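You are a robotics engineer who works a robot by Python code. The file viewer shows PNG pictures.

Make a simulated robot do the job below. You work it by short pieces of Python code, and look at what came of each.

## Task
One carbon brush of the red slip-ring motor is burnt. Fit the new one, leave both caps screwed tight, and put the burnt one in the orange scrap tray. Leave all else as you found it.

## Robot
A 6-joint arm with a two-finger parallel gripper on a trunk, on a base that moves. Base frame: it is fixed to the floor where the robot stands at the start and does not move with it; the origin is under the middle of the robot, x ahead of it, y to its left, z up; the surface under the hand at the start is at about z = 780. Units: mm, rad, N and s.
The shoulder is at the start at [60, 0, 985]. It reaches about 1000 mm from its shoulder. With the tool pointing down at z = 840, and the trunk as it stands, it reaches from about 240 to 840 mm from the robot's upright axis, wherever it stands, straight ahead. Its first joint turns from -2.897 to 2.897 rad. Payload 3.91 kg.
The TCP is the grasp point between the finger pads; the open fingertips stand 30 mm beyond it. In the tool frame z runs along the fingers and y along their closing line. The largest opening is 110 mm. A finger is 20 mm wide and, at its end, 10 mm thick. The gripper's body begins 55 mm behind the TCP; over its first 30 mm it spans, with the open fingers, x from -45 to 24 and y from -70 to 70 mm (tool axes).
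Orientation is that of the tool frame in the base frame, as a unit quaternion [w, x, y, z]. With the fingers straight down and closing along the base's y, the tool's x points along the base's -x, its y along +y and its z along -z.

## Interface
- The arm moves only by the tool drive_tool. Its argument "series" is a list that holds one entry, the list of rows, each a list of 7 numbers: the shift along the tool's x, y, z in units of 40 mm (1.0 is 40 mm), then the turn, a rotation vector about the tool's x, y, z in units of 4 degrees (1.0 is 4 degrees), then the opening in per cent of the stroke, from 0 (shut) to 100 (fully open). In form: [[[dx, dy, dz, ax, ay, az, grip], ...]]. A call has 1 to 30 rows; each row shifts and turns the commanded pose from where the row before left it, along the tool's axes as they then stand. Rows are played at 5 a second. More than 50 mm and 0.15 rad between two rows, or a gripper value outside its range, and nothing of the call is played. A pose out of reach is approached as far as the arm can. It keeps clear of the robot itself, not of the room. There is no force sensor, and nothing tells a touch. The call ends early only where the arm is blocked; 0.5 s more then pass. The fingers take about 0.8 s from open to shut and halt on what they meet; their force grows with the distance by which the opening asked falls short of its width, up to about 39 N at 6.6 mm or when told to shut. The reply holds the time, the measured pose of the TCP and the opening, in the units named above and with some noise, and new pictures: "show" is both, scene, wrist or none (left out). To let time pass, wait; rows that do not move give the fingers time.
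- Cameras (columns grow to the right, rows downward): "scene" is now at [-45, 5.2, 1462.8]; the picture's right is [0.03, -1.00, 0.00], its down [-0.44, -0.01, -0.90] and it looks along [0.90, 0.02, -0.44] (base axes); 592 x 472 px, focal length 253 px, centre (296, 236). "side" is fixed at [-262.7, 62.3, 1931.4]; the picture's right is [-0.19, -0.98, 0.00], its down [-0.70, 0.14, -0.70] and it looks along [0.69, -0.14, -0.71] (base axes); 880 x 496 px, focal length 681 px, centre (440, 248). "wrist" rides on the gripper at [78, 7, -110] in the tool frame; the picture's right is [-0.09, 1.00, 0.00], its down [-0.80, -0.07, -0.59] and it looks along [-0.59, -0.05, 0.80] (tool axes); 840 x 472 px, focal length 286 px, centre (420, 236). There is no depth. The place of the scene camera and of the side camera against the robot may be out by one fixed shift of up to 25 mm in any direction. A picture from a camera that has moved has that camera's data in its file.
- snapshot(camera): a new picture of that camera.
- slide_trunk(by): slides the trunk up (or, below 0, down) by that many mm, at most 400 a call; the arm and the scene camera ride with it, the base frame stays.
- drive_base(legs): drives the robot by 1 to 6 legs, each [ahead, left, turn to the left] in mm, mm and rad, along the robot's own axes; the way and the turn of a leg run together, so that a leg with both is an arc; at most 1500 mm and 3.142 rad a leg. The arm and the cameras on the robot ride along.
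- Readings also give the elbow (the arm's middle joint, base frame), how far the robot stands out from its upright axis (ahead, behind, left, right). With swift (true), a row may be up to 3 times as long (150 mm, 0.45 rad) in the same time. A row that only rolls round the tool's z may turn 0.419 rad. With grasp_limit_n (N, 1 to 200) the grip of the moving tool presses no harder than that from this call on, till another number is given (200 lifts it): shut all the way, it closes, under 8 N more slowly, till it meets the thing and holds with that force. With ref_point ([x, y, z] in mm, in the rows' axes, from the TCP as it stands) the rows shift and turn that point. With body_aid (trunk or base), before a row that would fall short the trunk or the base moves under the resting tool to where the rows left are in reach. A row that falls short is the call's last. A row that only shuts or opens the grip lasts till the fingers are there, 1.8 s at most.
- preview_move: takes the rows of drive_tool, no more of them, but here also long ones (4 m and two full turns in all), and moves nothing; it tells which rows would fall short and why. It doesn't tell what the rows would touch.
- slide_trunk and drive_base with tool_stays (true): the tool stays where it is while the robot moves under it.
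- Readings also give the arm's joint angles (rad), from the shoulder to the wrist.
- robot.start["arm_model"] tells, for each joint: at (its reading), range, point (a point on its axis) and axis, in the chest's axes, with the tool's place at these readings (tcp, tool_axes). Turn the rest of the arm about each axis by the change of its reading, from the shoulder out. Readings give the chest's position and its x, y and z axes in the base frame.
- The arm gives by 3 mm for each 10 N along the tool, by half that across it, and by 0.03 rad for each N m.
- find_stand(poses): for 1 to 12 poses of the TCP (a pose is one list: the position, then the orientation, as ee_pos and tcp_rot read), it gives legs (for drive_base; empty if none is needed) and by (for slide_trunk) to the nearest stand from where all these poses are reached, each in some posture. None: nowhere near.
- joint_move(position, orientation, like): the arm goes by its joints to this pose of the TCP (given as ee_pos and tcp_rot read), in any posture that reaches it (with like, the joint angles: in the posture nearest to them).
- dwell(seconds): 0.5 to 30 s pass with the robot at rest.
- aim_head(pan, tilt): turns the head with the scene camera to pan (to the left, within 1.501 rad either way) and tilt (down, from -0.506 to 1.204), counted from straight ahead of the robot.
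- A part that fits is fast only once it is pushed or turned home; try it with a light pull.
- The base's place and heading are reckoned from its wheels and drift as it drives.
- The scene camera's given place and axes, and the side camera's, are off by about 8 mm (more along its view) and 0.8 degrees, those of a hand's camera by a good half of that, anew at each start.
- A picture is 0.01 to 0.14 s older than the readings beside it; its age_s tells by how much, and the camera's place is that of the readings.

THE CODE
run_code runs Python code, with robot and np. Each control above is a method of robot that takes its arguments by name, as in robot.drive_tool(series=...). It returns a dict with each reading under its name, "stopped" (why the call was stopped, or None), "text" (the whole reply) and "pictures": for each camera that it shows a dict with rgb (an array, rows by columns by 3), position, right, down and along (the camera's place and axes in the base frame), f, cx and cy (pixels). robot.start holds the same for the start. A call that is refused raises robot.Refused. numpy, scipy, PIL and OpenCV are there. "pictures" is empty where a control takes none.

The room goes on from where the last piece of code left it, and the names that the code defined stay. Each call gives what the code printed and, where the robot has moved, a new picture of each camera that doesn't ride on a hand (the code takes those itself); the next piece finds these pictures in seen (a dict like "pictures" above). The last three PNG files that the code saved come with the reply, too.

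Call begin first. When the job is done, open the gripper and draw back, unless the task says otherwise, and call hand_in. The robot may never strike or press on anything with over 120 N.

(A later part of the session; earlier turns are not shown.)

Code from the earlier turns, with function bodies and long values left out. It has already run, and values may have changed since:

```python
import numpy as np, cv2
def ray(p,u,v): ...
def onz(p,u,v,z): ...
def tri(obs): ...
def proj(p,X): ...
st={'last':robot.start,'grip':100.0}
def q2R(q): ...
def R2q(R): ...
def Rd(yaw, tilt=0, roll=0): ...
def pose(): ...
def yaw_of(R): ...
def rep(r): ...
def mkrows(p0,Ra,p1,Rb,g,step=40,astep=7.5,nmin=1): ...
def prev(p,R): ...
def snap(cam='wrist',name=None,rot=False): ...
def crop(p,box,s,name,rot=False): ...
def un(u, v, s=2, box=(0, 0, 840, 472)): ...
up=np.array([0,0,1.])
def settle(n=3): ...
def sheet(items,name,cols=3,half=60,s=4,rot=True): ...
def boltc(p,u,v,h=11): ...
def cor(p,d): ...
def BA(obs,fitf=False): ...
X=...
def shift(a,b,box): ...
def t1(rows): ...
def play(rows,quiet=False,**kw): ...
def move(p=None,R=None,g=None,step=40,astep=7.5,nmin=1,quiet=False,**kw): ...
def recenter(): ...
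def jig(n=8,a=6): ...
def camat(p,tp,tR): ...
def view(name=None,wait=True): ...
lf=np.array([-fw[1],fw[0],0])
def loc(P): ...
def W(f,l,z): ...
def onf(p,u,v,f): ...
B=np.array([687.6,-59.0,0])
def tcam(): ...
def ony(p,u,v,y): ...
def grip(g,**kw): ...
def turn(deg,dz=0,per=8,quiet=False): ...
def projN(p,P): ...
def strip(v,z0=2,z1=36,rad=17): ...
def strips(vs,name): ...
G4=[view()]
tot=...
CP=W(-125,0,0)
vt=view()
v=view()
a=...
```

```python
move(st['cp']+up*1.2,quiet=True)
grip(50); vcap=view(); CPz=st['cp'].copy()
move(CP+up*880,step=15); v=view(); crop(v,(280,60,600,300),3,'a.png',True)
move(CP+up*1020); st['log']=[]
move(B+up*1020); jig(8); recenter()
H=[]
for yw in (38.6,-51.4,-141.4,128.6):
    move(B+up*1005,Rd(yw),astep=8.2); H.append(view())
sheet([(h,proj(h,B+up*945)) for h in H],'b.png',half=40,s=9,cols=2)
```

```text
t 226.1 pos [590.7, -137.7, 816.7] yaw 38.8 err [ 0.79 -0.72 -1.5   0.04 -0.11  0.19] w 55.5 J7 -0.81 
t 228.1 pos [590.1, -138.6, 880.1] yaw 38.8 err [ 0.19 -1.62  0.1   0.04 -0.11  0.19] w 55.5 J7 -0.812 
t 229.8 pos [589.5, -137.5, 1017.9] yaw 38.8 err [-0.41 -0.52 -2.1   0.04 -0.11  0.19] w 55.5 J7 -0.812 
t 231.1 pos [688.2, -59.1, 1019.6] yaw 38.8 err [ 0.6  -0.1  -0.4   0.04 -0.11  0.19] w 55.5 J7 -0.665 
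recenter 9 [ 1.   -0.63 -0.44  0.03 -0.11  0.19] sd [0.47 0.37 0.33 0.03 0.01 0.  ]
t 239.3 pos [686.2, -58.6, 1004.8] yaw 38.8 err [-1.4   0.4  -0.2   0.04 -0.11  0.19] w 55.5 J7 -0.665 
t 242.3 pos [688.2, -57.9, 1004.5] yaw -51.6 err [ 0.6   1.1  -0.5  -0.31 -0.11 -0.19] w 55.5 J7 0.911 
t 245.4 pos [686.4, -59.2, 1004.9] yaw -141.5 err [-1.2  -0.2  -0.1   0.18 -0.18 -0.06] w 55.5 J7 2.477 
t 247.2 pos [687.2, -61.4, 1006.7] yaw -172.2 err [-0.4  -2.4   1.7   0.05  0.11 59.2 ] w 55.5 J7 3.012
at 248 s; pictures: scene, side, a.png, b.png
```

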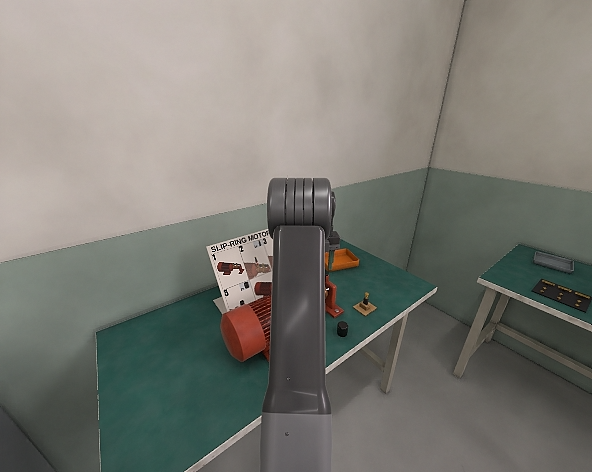

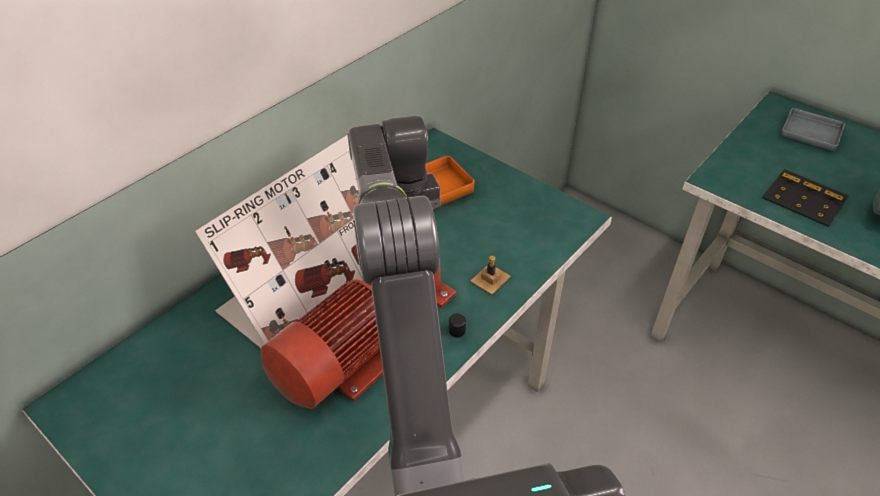

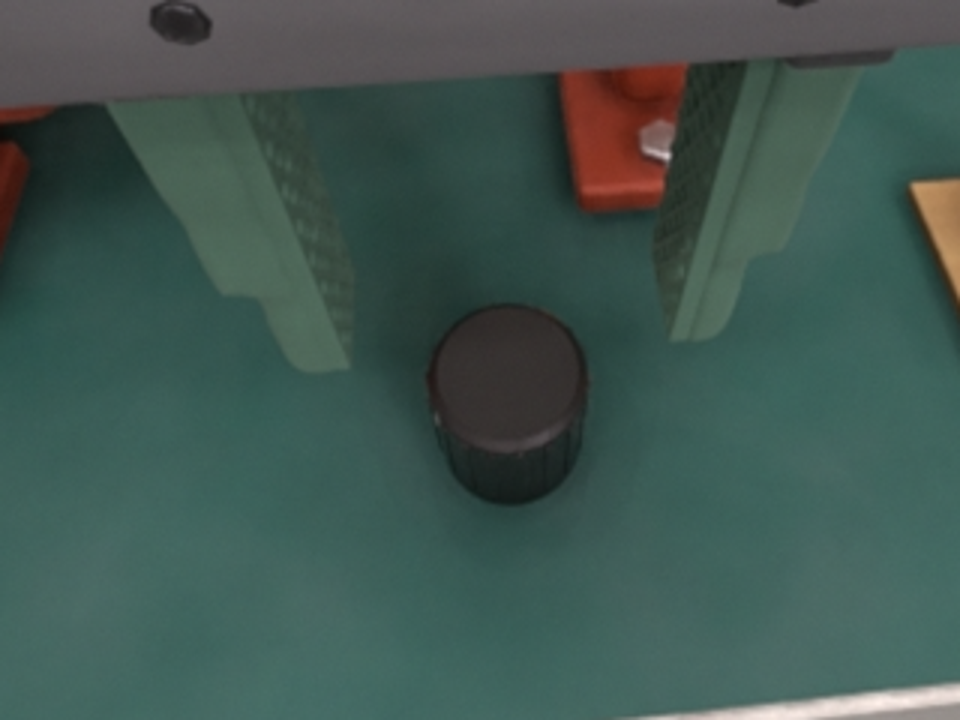

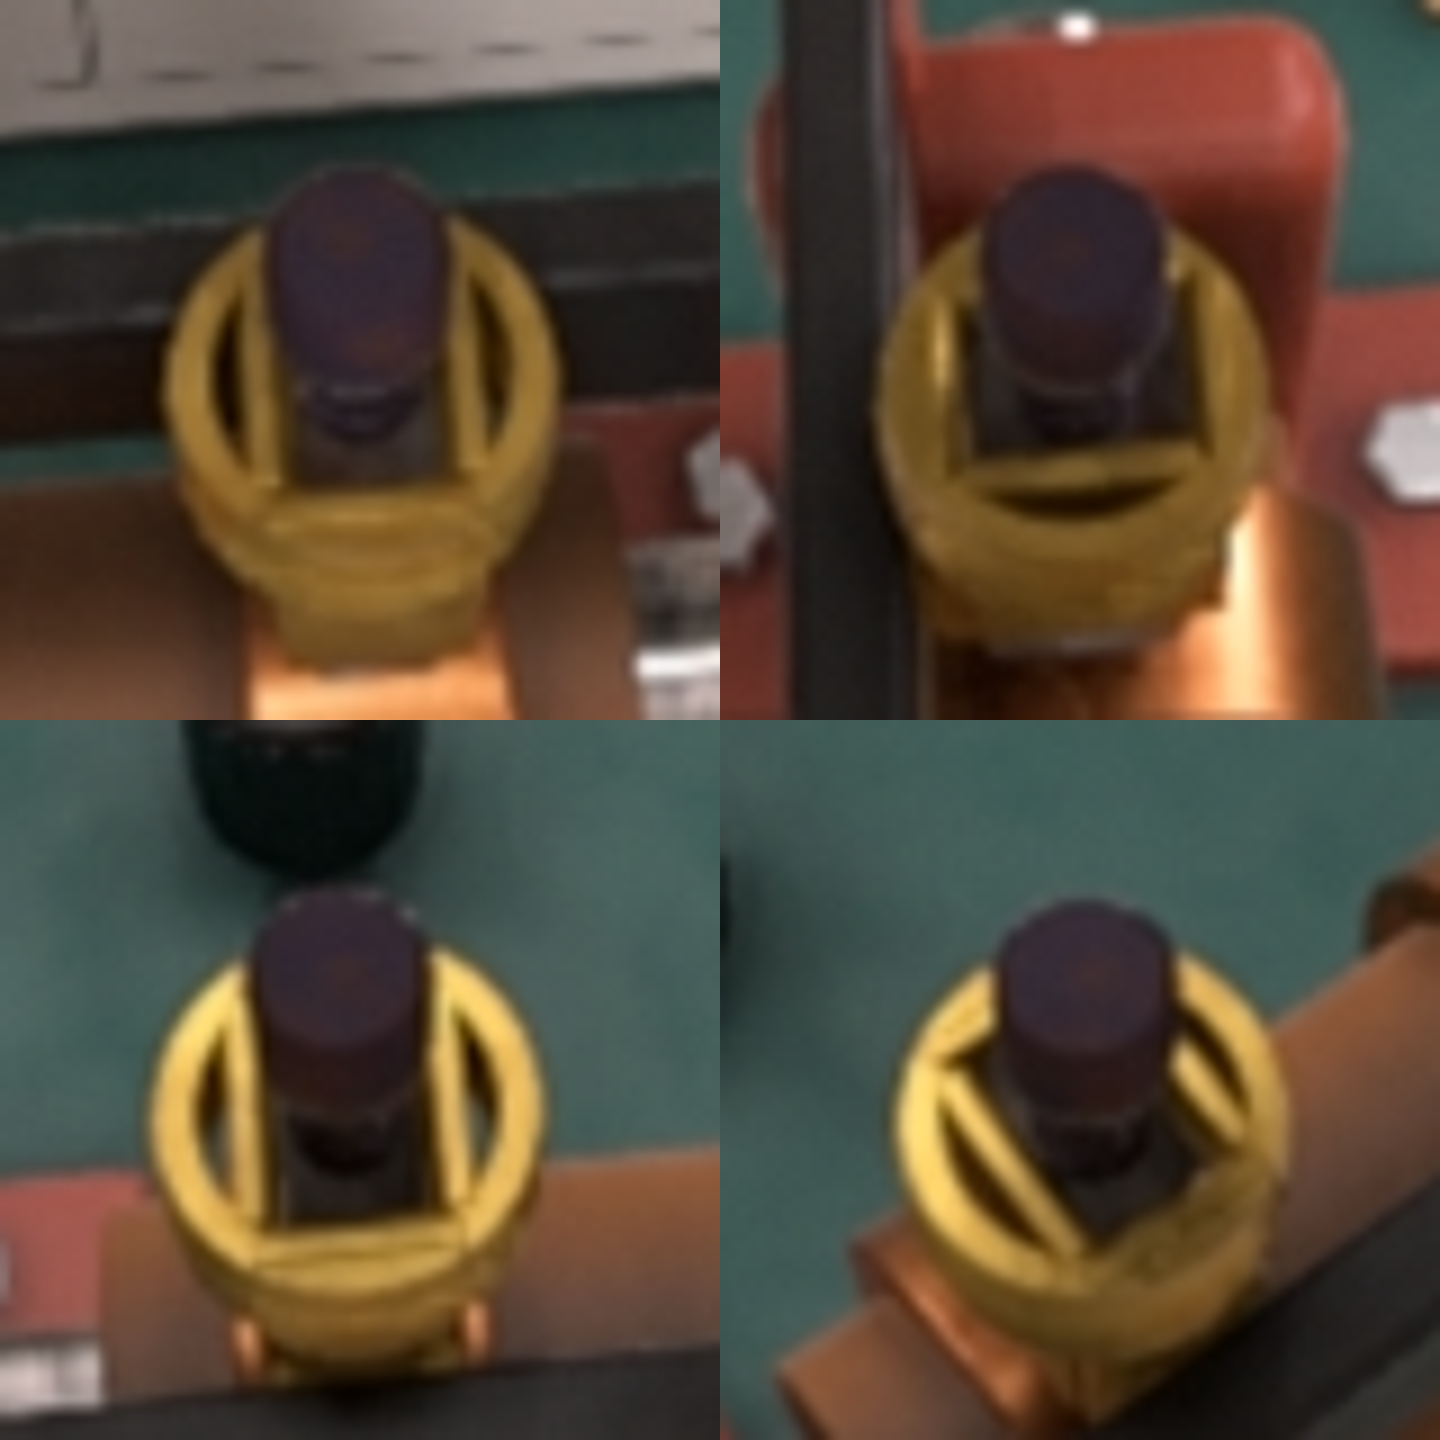

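```python
st['cp'],st['cR']=pose(); st['log']=[]
move(B+up*1005,Rd(-60),astep=8.2); move(B+up*1005,Rd(38.6),astep=8.2); st['log']=[]
jig(10); recenter(); move(B+up*1005,Rd(38.6))
def us(h,a,b,z=945,half=40,s=9):
    c=np.round(proj(h,B+up*z)); return (h,c[0]+half-a/s,c[1]+half-b/s)
k=tri([us(H[0],358,250),us(H[1],352,249),us(H[2],340,250)]); print('knob',loc(k[0]),k[1])
k=tri([us(H[0],363,382),us(H[1],355,385),us(H[2],347,392)]); print('ring',loc(k[0]),k[1]); zr=k[0][2]
for h,pts in [(H[0],[(165,390),(561,375),(282,492),(457,482)]),(H[1],[(245,465),(488,440)]),(H[2],[(265,512),(445,498),(150,400),(545,385)])]:
    print([loc(onz(*us(h,*p),zr)).round(1).tolist() for p in pts])
```

```text
t 250.9 pos [687.4, -57.2, 1003.0] yaw -59.9 err [-0.2   1.8  -2.    0.6  -0.34  0.1 ] w 55.5 J7 1.054 
t 254.0 pos [687.6, -57.6, 1003.0] yaw 38.6 err [-0.    1.4  -2.    0.04 -0.11  0.04] w 55.5 J7 -0.667 
recenter 10 [-0.23  1.17 -1.43  0.33 -0.25 -0.06] sd [0.4  0.79 0.43 0.   0.   0.  ]
t 264.7 pos [687.2, -59.9, 1004.5] yaw 38.5 err [-0.4  -0.9  -0.5   0.33 -0.25 -0.06] w 55.5 J7 -0.665 
knob [ -0.06  -0.48 962.71] [0.1, 0.3, 0.3]
ring [  0.28  -0.51 940.83] [0.2, 0.2, 0.3]
[[1.1, 13.9, 940.8], [-0.3, -14.8, 940.8], [-7.3, 5.9, 940.8], [-7.7, -6.5, 940.8]]
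[[8.4, 5.1, 940.8], [-9.0, 4.7, 940.8]]
[[8.7, -7.2, 940.8], [8.8, 5.5, 940.8], [-0.4, -15.0, 940.8], [0.9, 13.5, 940.8]]
at 265 s; pictures: scene, side
```

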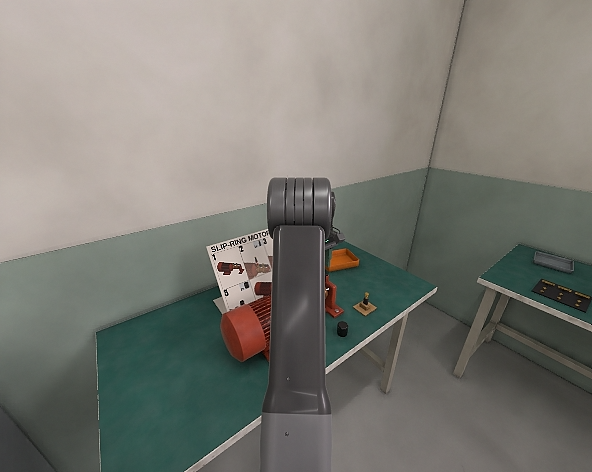

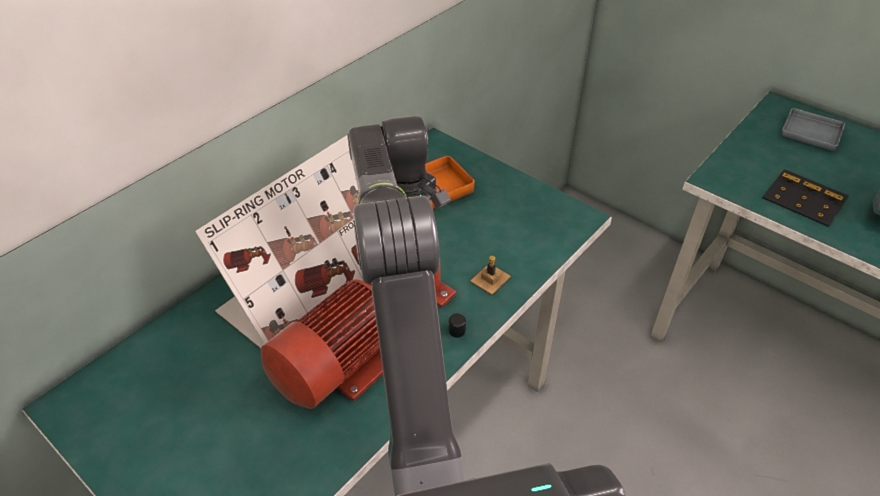

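```python
def jig(n=8,a=6):
    for i in range(n):
        an=2*np.pi*i/n; d=[a/40*np.cos(an),a/40*np.sin(an),0]; g=st['grip']; s=(-1)**i
        play([[*d,0,0,0,g],[0,0,0,0,0,2*s,g]],True); st['log'].pop()
        play([[0,0,0,0,0,-2*s,g],[-d[0],-d[1],0,0,0,0,g],[0,0,0,0,0,0,g]],True)
st['log']=[]; jig(8); recenter()
Hc=W(0.2,-0.5,0)
move(Hc+up*1005,Rd(38.6),g=25)
move(Hc+up*978,step=8); vo0=view()
grip(0,grasp_limit_n=25); vo1=view()
move(Hc+up*995,step=5); vo2=view()
sheet([(g,(432,180)) for g in (vo0,vo1,vo2)],'a.png',half=50,s=5,cols=3)
```

```text
recenter 8 [ 0.1  -0.44 -0.36 -0.12  0.03 -0.04] sd [0.39 0.77 0.63 0.1  0.13 0.16]
t 278.1 pos [688.3, -59.5, 1004.8] yaw 38.6 err [ 0.23 -0.23 -0.2   0.03  0.25  0.04] w 27.6 J7 -0.665 
t 279.2 pos [688.4, -59.6, 979.3] yaw 38.6 err [ 0.33 -0.33  1.3   0.1   0.4   0.04] w 27.6 J7 -0.665 
t 281.1 pos [687.9, -59.6, 979.3] yaw 38.8 err [-0.17 -0.33  1.3   0.   -0.    0.19] w 11.9 J7 -0.667 
t 282.7 pos [688.1, -60.0, 995.7] yaw 38.8 err [ 0.03 -0.73  0.7   0.   -0.    0.19] w 11.9 J7 -0.665
at 283 s; pictures: scene, side, a.png
```

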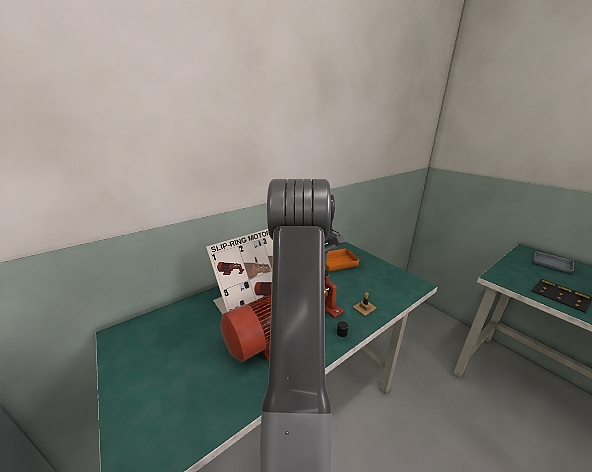

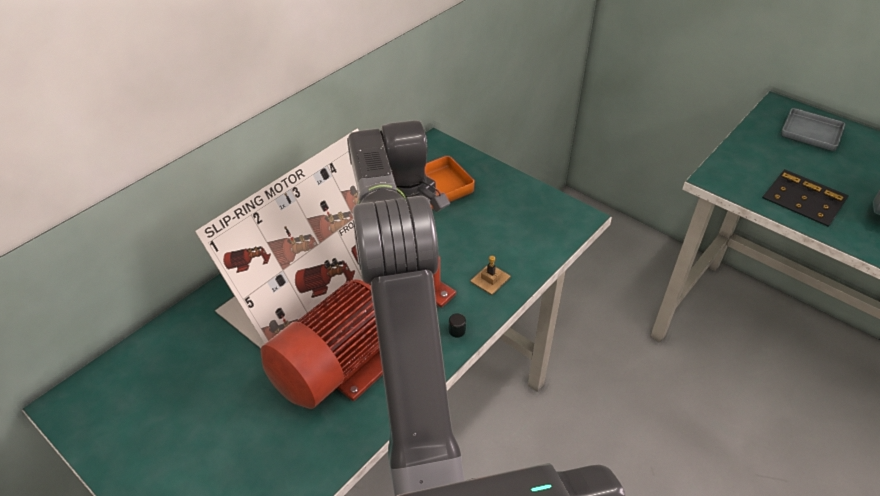

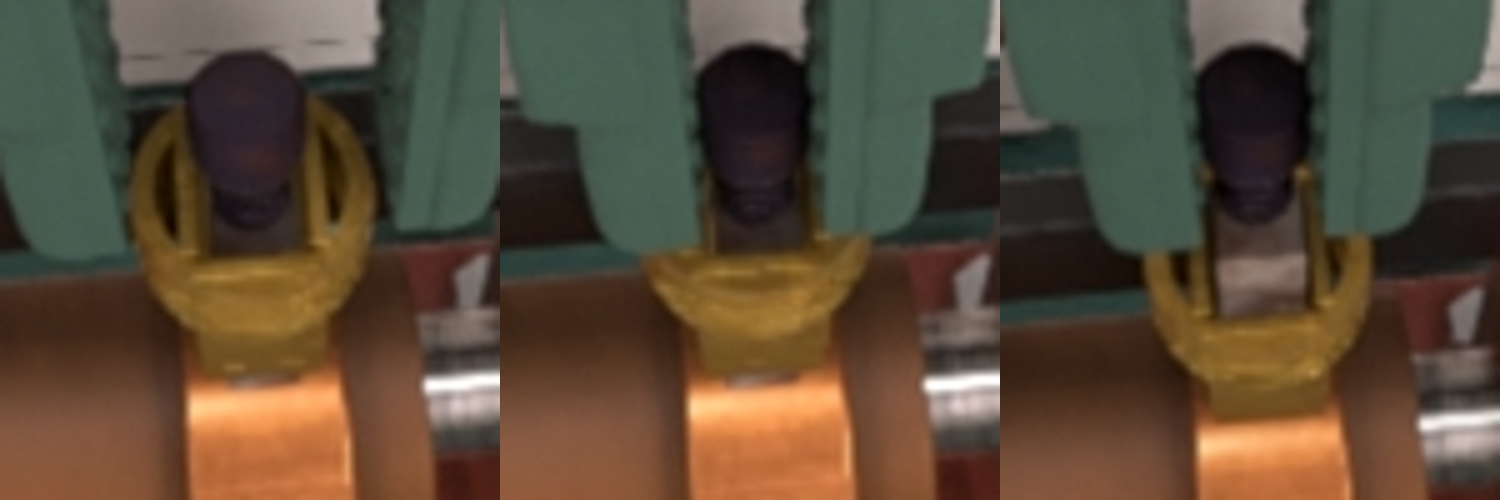

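```python
O={}
for z in (1010,1020,1026,1040,1070):
    move(Hc+up*z,step=5); O[z]=view()
sheet([(g,(430,165)) for g in O.values()],'a.png',half=55,s=5,cols=3)
```

```text
t 284.2 pos [687.8, -59.2, 1009.6] yaw 38.8 err [-0.27  0.07 -0.4   0.   -0.    0.19] w 11.9 J7 -0.667 
t 285.5 pos [688.3, -58.7, 1021.3] yaw 38.8 err [ 0.23  0.57  1.3   0.   -0.    0.19] w 11.9 J7 -0.665 
t 286.6 pos [687.9, -59.4, 1026.9] yaw 38.8 err [-0.17 -0.13  0.9   0.   -0.    0.19] w 11.9 J7 -0.665 
t 288.1 pos [688.4, -59.1, 1042.5] yaw 38.8 err [ 0.33  0.17  2.5   0.04 -0.11  0.19] w 11.9 J7 -0.667 
t 290.1 pos [688.9, -58.5, 1071.3] yaw 38.8 err [ 0.83  0.77  1.3   0.04 -0.11  0.19] w 11.9 J7 -0.665
at 291 s; pictures: scene, side, a.png
```

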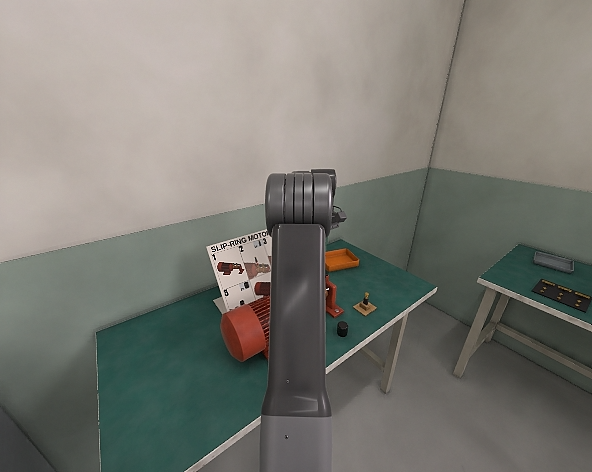

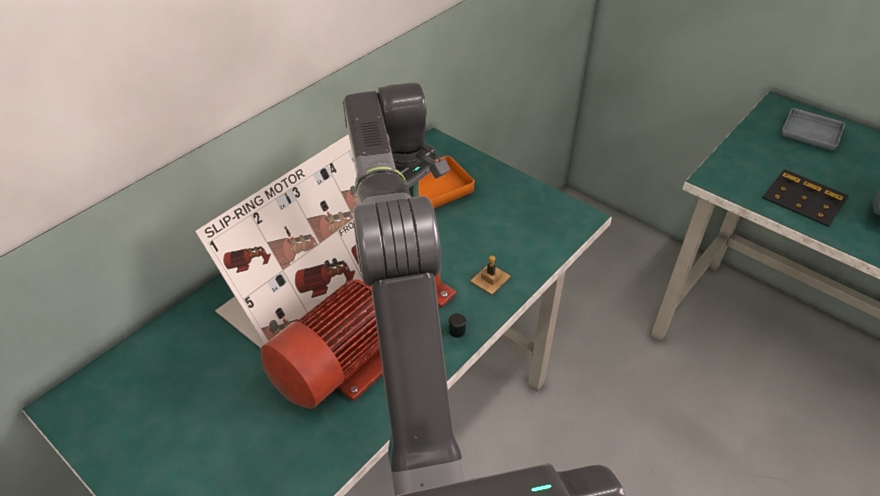

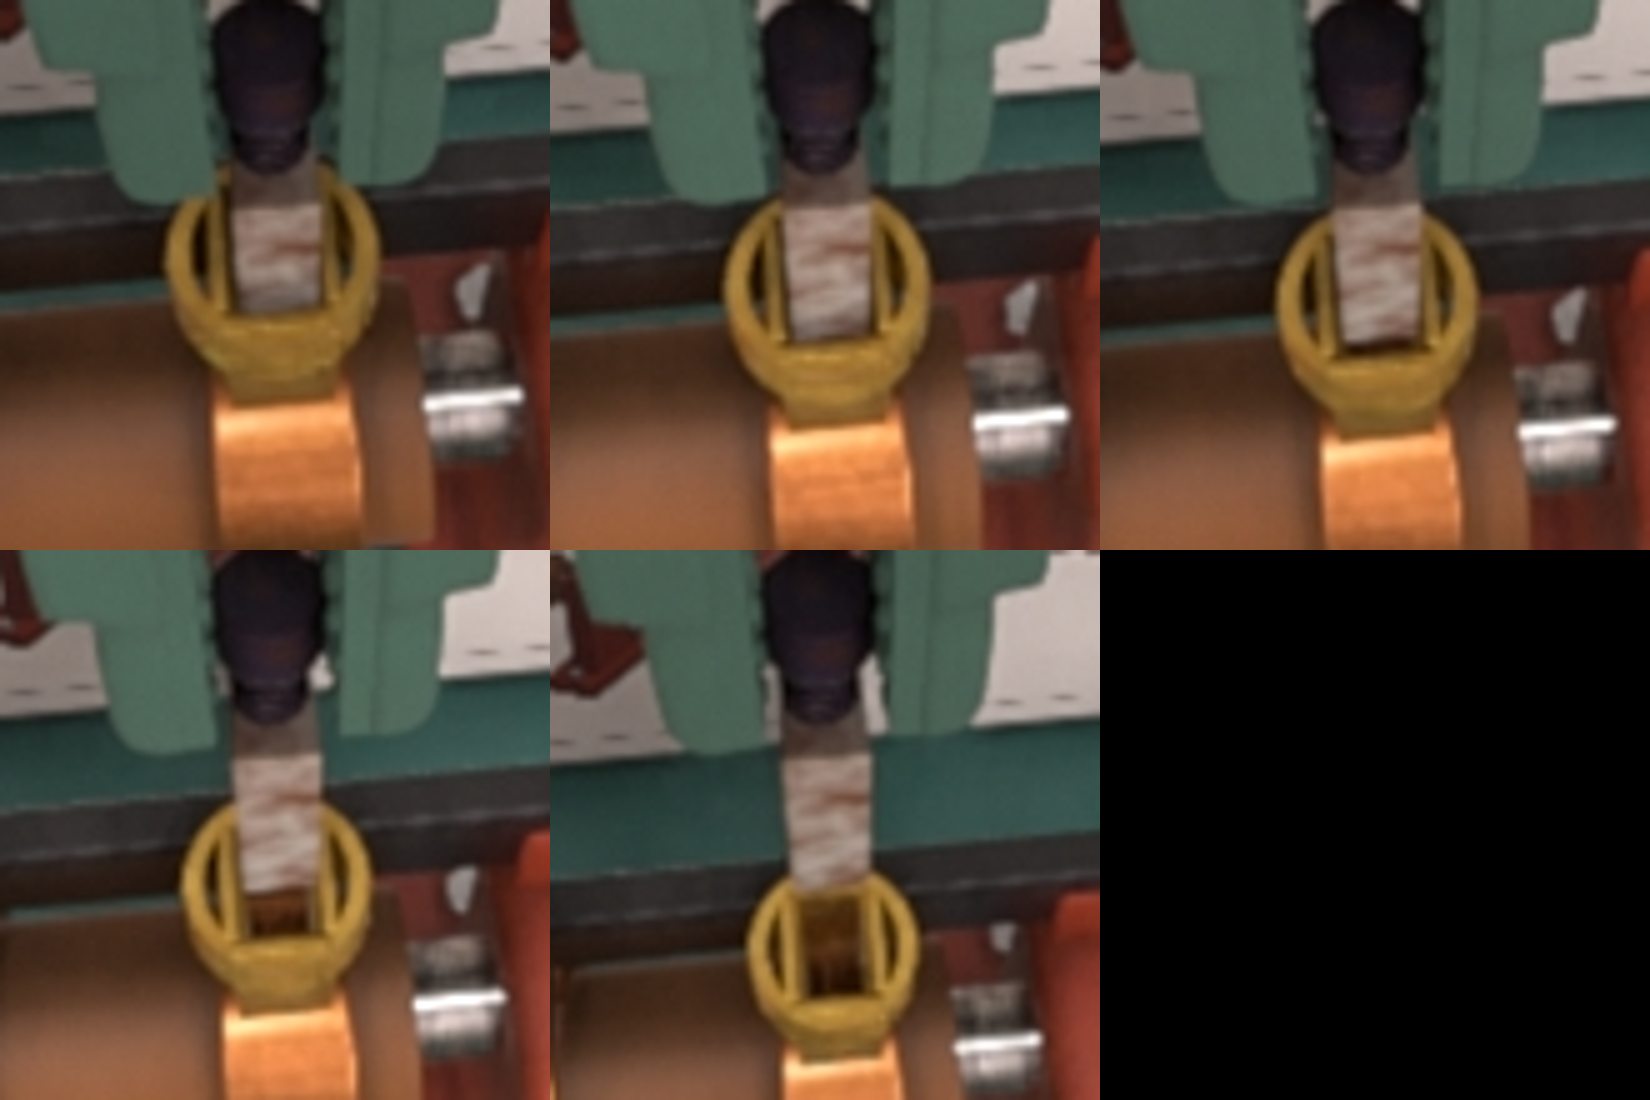

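```python
PK=W(-115,-82,0)
move(PK+up*1070); move(PK+up*880,step=25); vp=view(); crop(vp,(0,0,840,472),2,'w.png',True)
move(PK+up*865,step=5); a=view()
for i in range(10):
    move(st['cp']-up*1.0,quiet=True); b=view()
    s=shift(a,b,(190,110,340,240)); s2=shift(a,b,(415,145,445,200)); print(st['cp'][2],st['last']['ee_pos'],s,s2); a=b
    if np.linalg.norm(s)<0.25 and i>1: break
```

```text
t 292.0 pos [648.6, -195.6, 1070.4] yaw 38.8 err [-0.28 -0.77  0.4   0.11  0.04  0.19] w 11.9 J7 -0.89 
t 294.0 pos [648.2, -195.8, 879.3] yaw 38.8 err [-0.68 -0.97 -0.7   0.04 -0.11  0.19] w 11.9 J7 -0.89 
t 295.6 pos [648.9, -194.8, 864.0] yaw 38.8 err [ 0.02  0.03 -1.    0.04 -0.11  0.19] w 11.9 J7 -0.89 
864.0000000000002 [648.8, -195.3, 862.5] [0.28 1.12] [0.01 0.  ]
863.0000000000002 [648.4, -194.1, 862.0] [-1.26  0.48] [-0.03  0.03]
862.0000000000002 [648.8, -194.2, 860.7] [ 0.73 -0.01] [-0.    0.05]
861.0000000000002 [650.4, -193.2, 861.5] [-1.27  0.55] [-0.02  0.03]
860.0000000000002 [649.5, -194.3, 859.8] [0.25 0.84] [-0.    0.03]
859.0000000000002 [649.4, -194.1, 859.7] [-0.12 -0.11] [-0.02  0.02]
at 302 s; pictures: scene, side, w.png
```

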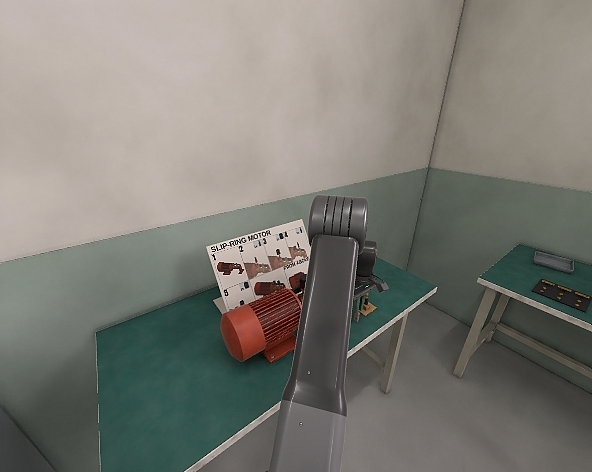

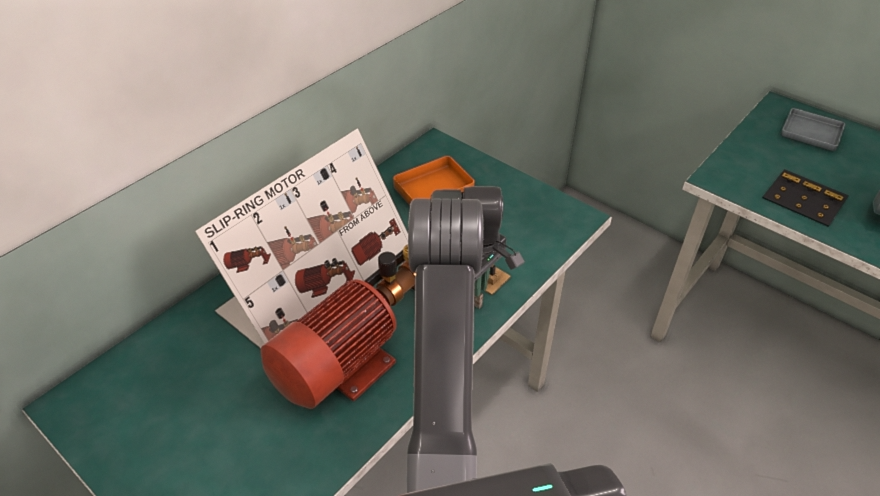

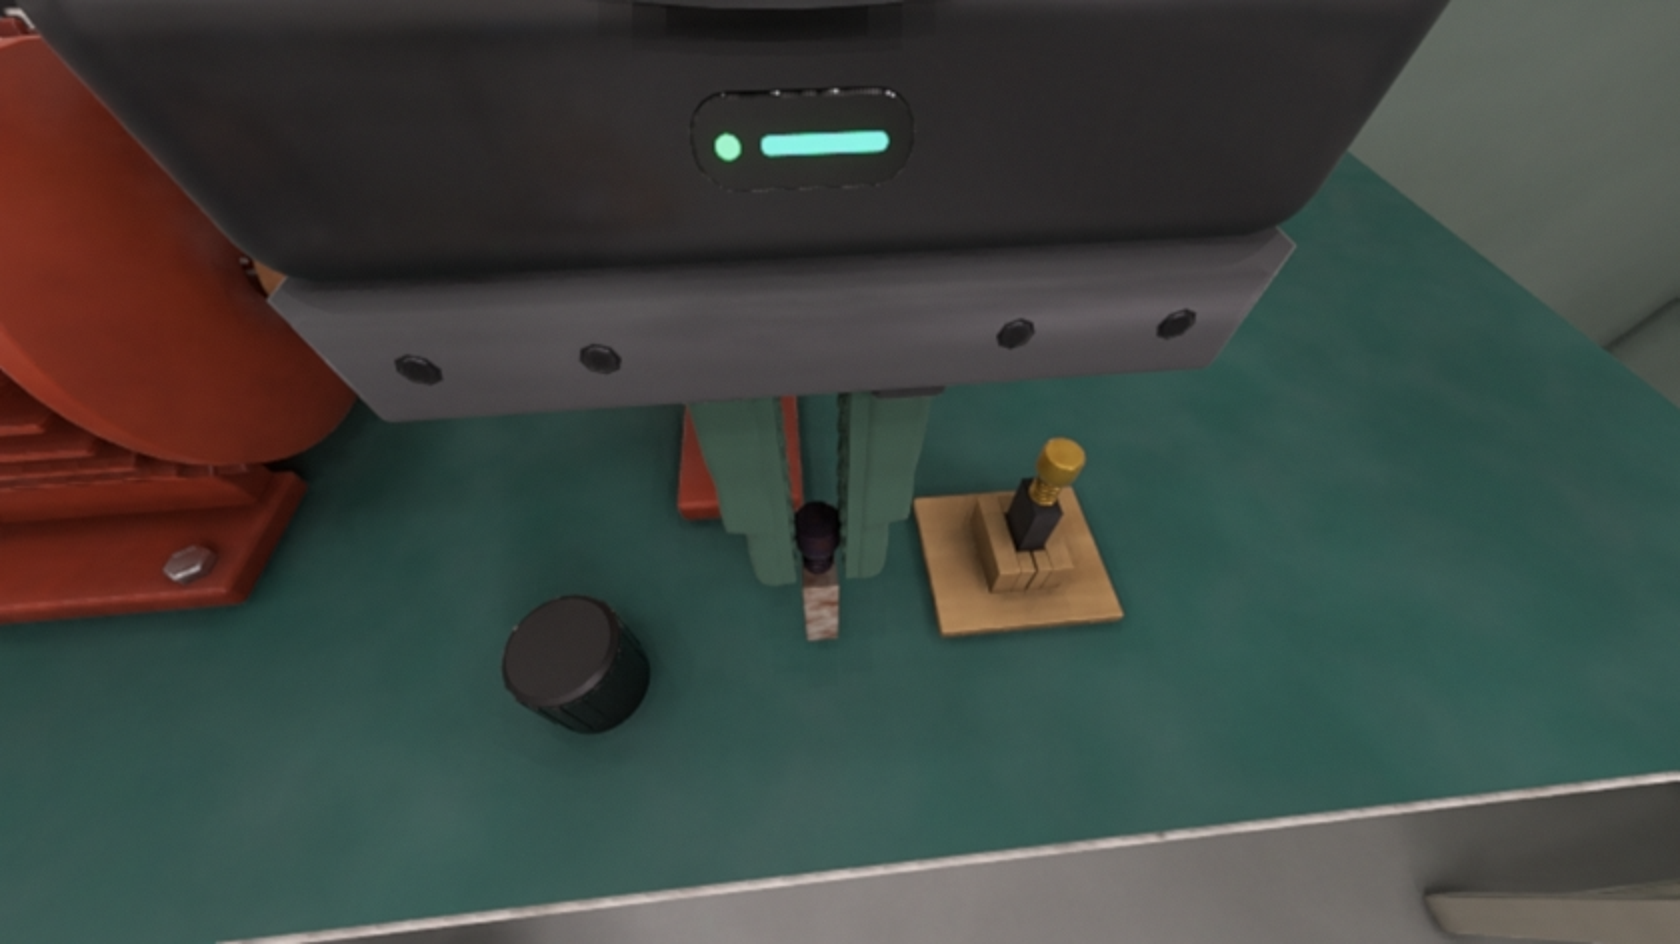

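```python
move(st['cp']+up*0.5,quiet=True)
play([[0,0,0,0,0,0,g] for g in (8,11,14,17,20,24,28,28)]); st['grip']=28; vpk=view()
move(PK+up*900,step=10); v=view(); crop(v,(200,60,600,300),3,'a.png',True)
K=X['K'].copy(); K[2]=0
N=[]
for yw in (38.6,-6.4,-51.4,38.6):
    move(K+up*895,Rd(yw)); N.append(view())
sheet([(h,proj(h,K+up*835)) for h in N],'b.png',half=40,s=9,cols=2)
```

```text
t 304.1 pos [648.6, -194.4, 859.1] yaw 38.7 err [-0.28  0.43 -0.4   0.18  0.18  0.08] w 31.2 J7 -0.89 
t 306.0 pos [648.0, -195.6, 900.2] yaw 38.7 err [-0.88 -0.77  0.2   0.18  0.18  0.08] w 31.2 J7 -0.89 
t 307.9 pos [719.0, -239.3, 892.9] yaw 38.7 err [ 0.6  -0.06 -2.1   0.18  0.18  0.08] w 31.2 J7 -0.93 
t 310.2 pos [718.1, -238.7, 893.5] yaw -6.5 err [-0.3   0.54 -1.5   0.23 -0.01 -0.14] w 31.2 J7 -0.145 
t 312.5 pos [719.2, -238.6, 892.7] yaw -51.3 err [ 0.8   0.64 -2.3   0.15  0.05  0.06] w 31.2 J7 0.641 
t 315.8 pos [718.5, -239.0, 894.9] yaw 38.4 err [ 0.1   0.24 -0.1   0.43  0.15 -0.17] w 31.2 J7 -0.929
at 316 s; pictures: scene, side, a.png, b.png
```

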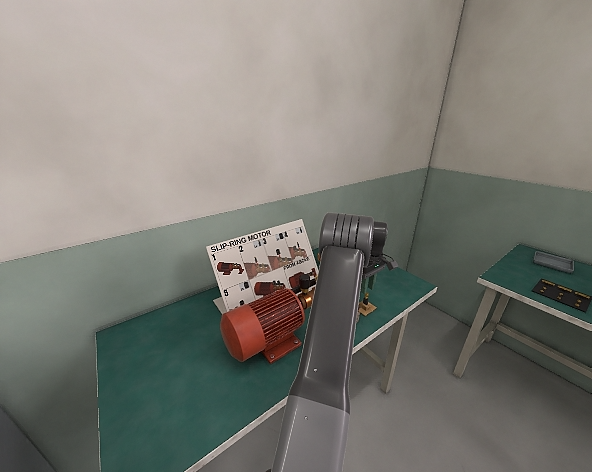

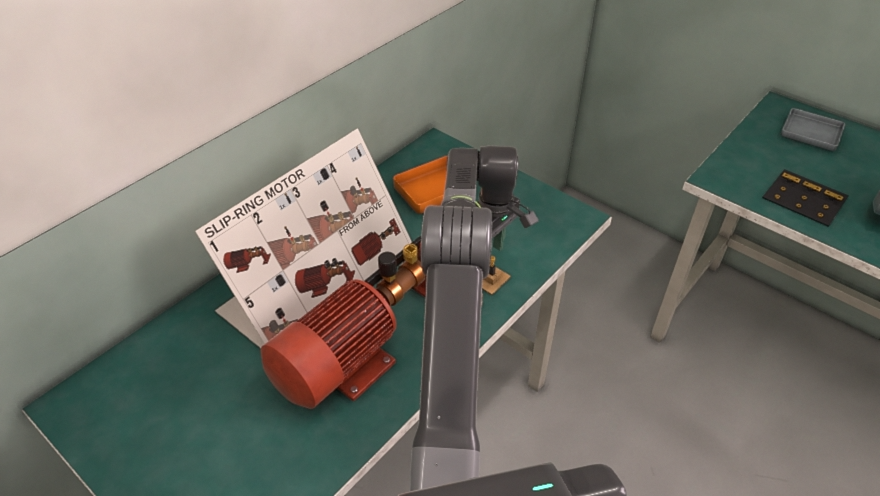

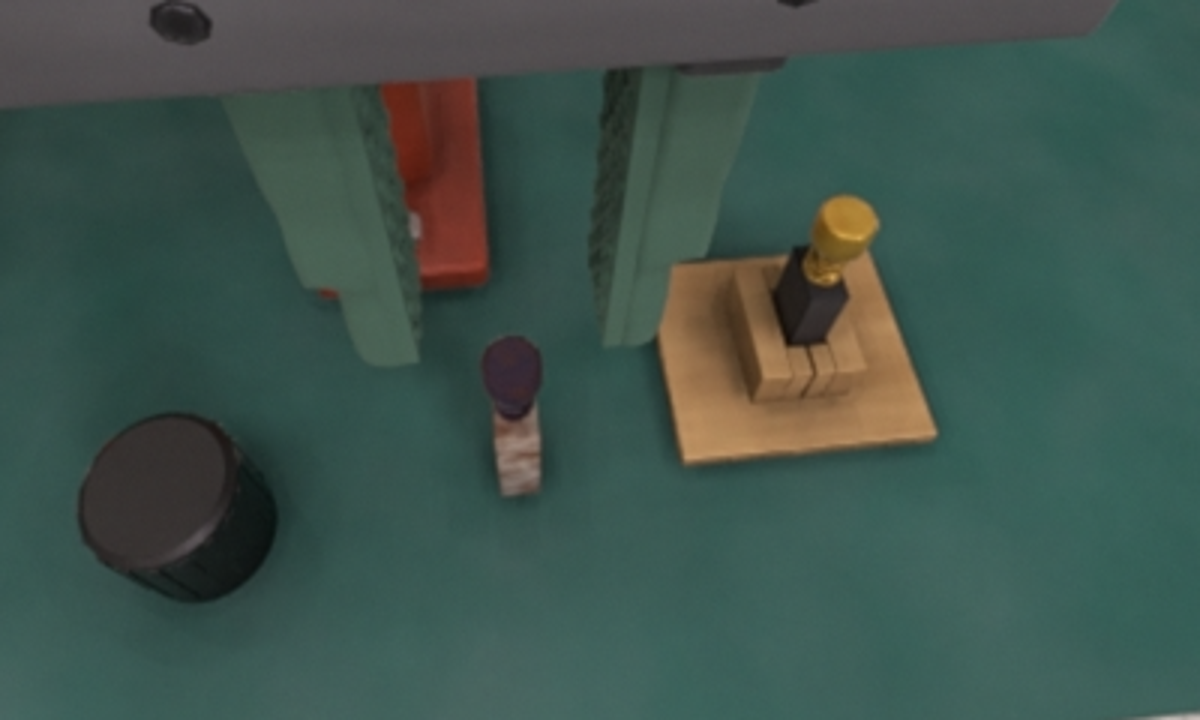

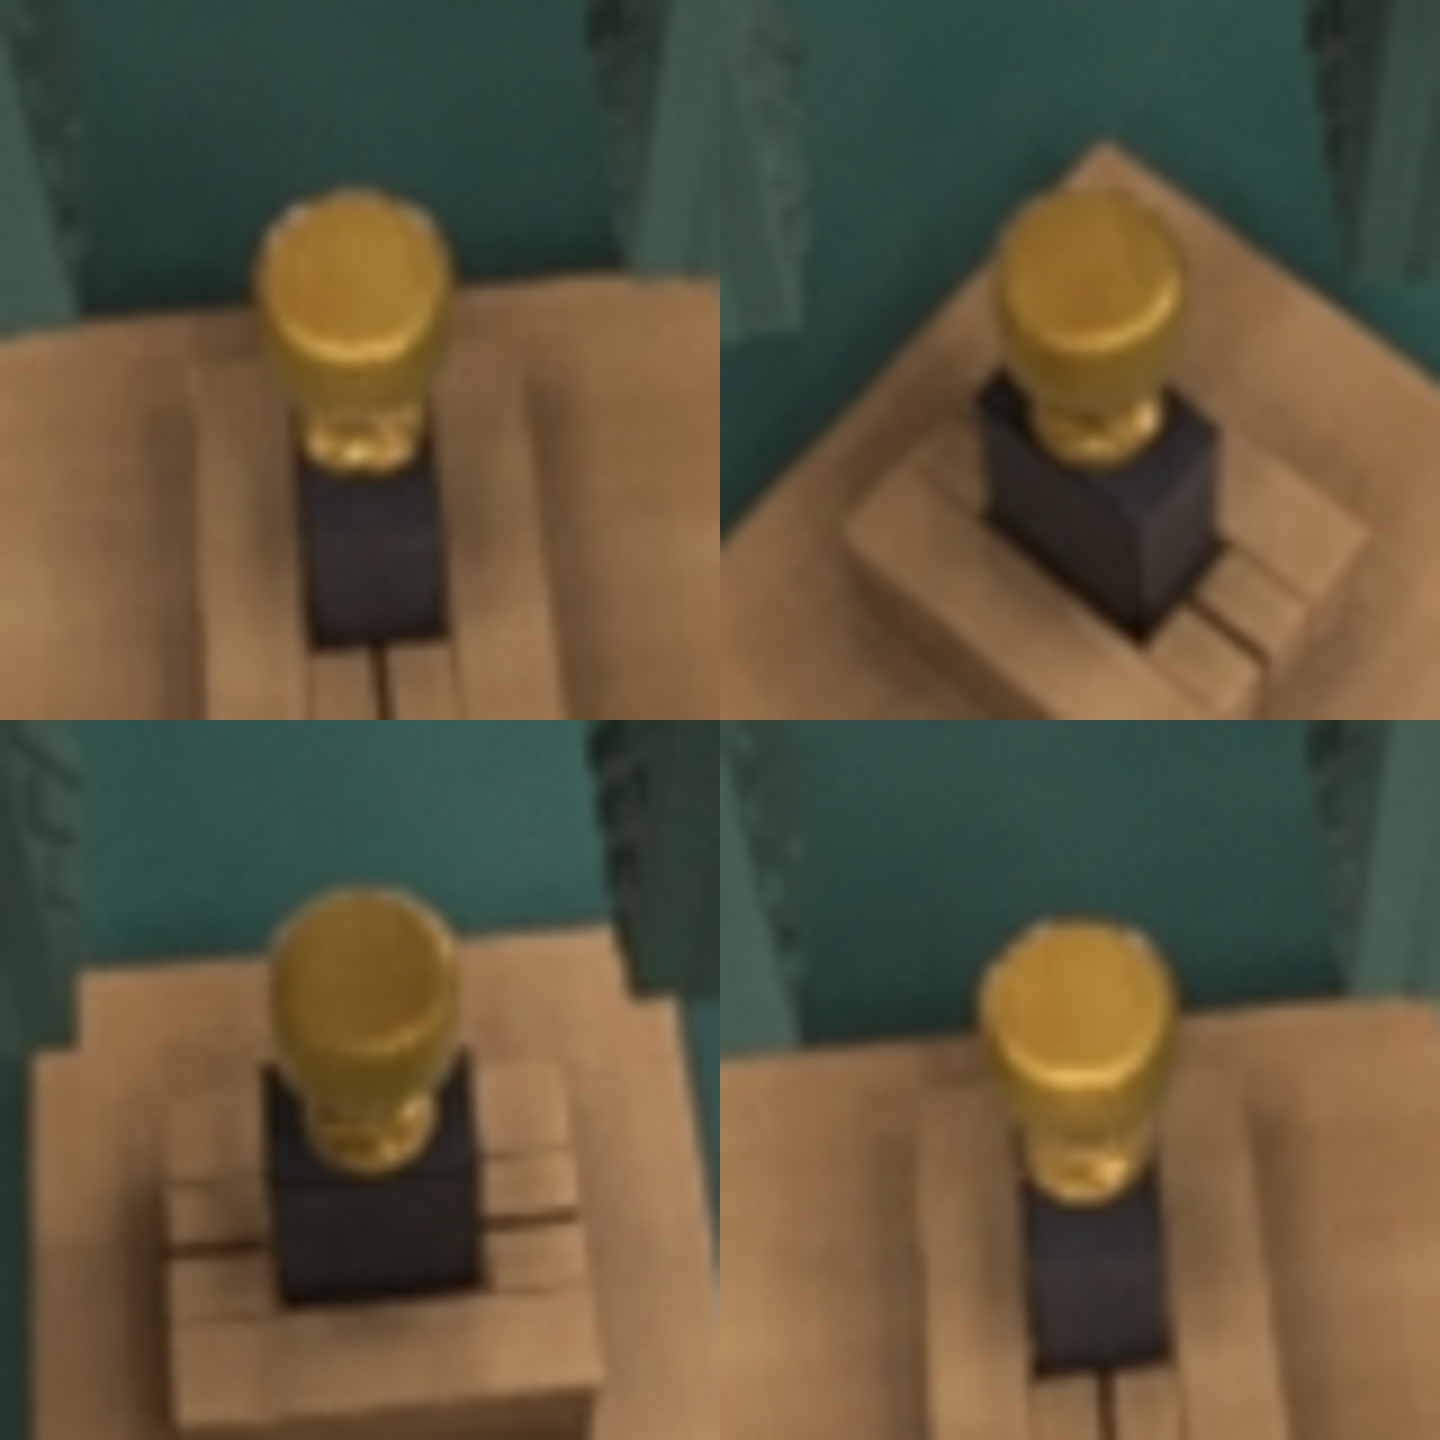

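```python
def uk(h,a,b,half=40,s=9):
    c=np.round(proj(h,K+up*835)); return (h,c[0]+half-a/s,c[1]+half-b/s)
k=tri([uk(N[0],355,276),uk(N[1],372,270),uk(N[2],364,250),uk(N[3],358,284)]); print(k,loc(k[0]))
a=onz(*uk(N[2],180,708),800); b=onz(*uk(N[2],602,660),800); print('stand heading',np.degrees(np.arctan2(*(a-b)[1::-1])))
a=onz(*uk(N[2],270,470),828); b=onz(*uk(N[2],478,447),828); print('brush heading',np.degrees(np.arctan2(*(a-b)[1::-1])),np.linalg.norm(a-b))
Kn=k[0].copy()
move(Kn+up*16,Rd(38.6),step=8); vn0=view()
sheet([(g,(432,180)) for g in (vo0,vn0)],'a.png',half=40,s=9,cols=2)
```

```text
(array([ 717.68, -240.33,  851.29]), [0.3, 0.2, 0.5, 0.4]) [ -89.62 -160.48  851.29]
stand heading 39.96789395430352
brush heading 40.153594368077066 15.122237003805873
t 317.5 pos [717.3, -240.2, 866.5] yaw 38.3 err [-0.38  0.13 -0.79  0.47  0.04 -0.32] w 31.2 J7 -0.927
at 318 s; pictures: scene, side, a.png
```

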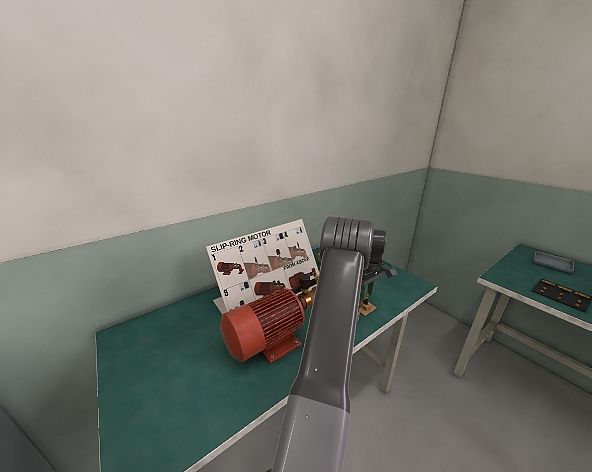

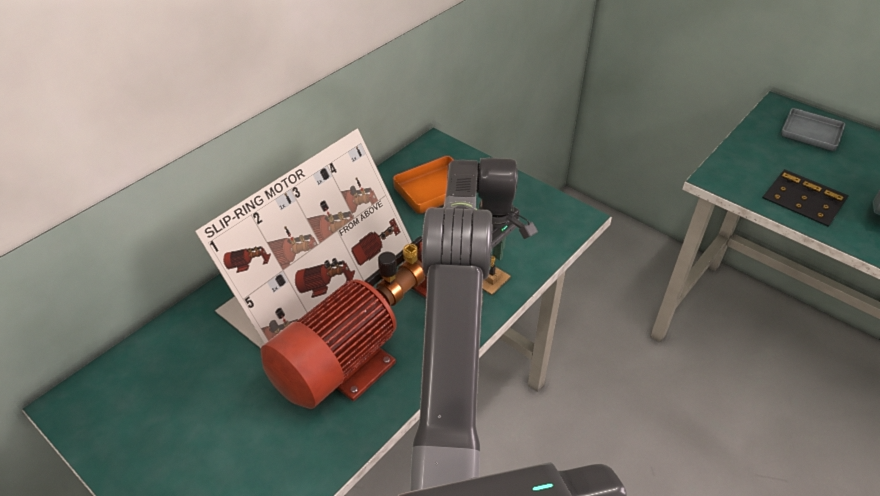

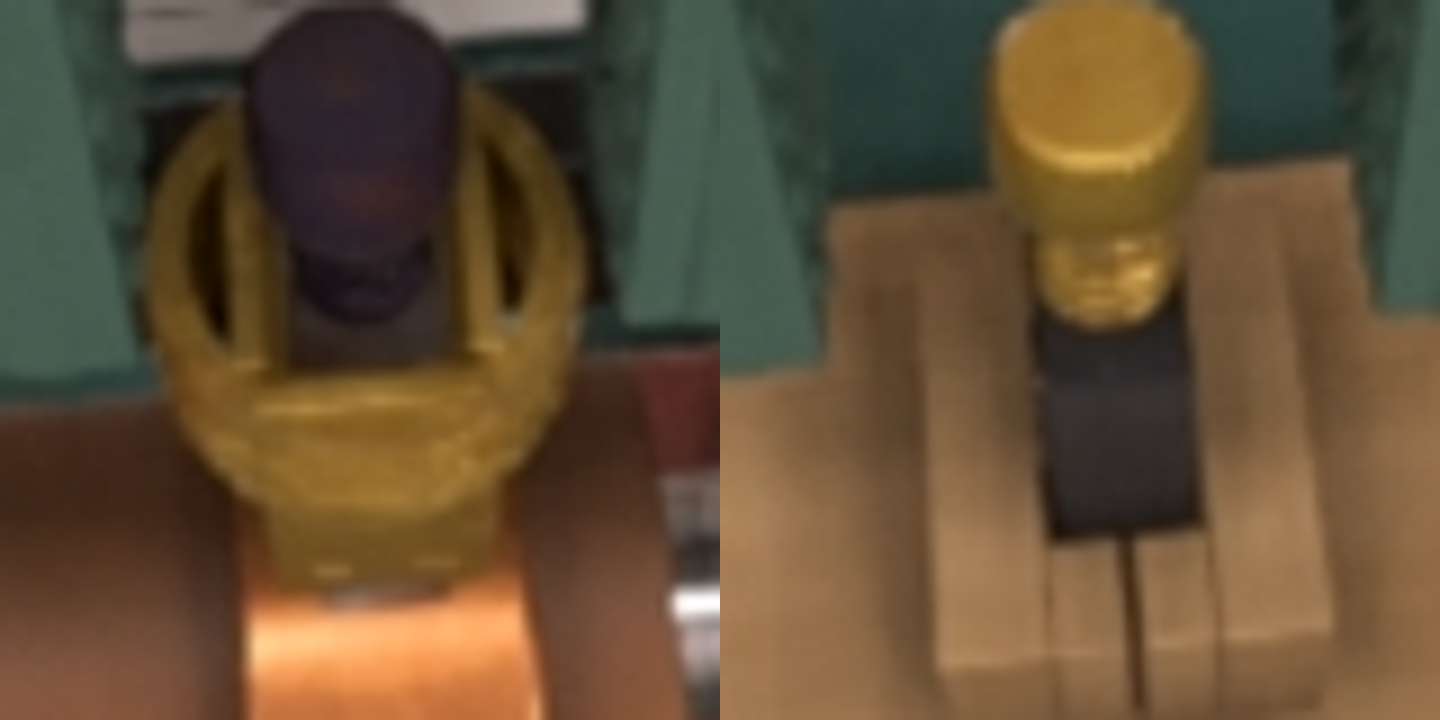

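```python
move(st['cp']-0.8*lf,Rd(39.3)); 
grip(0); vn1=view()
move(st['cp']+up*15,step=4); vn2=view()
move(st['cp']+up*35,step=8); vn3=view()
sheet([(g,(430,170)) for g in (vn1,vn2,vn3,O[1070])],'a.png',half=45,s=8,cols=2)
```

```text
t 318.4 pos [718.9, -240.6, 866.3] yaw 39.3 err [ 0.73  0.36 -0.99  0.47  0.05 -0.04] w 31.2 J7 -0.946 
t 320.0 pos [717.6, -241.7, 866.6] yaw 39.4 err [-0.57 -0.74 -0.69  0.15 -0.07  0.07] w 11.6 J7 -0.944 
t 321.7 pos [718.0, -240.7, 881.2] yaw 39.4 err [-0.17  0.26 -1.09 -0.   -0.    0.07] w 11.6 J7 -0.942 
t 323.6 pos [718.1, -240.1, 917.5] yaw 39.4 err [-0.07  0.86  0.21  0.15 -0.07  0.07] w 11.6 J7 -0.942
at 324 s; pictures: scene, side, a.png
```

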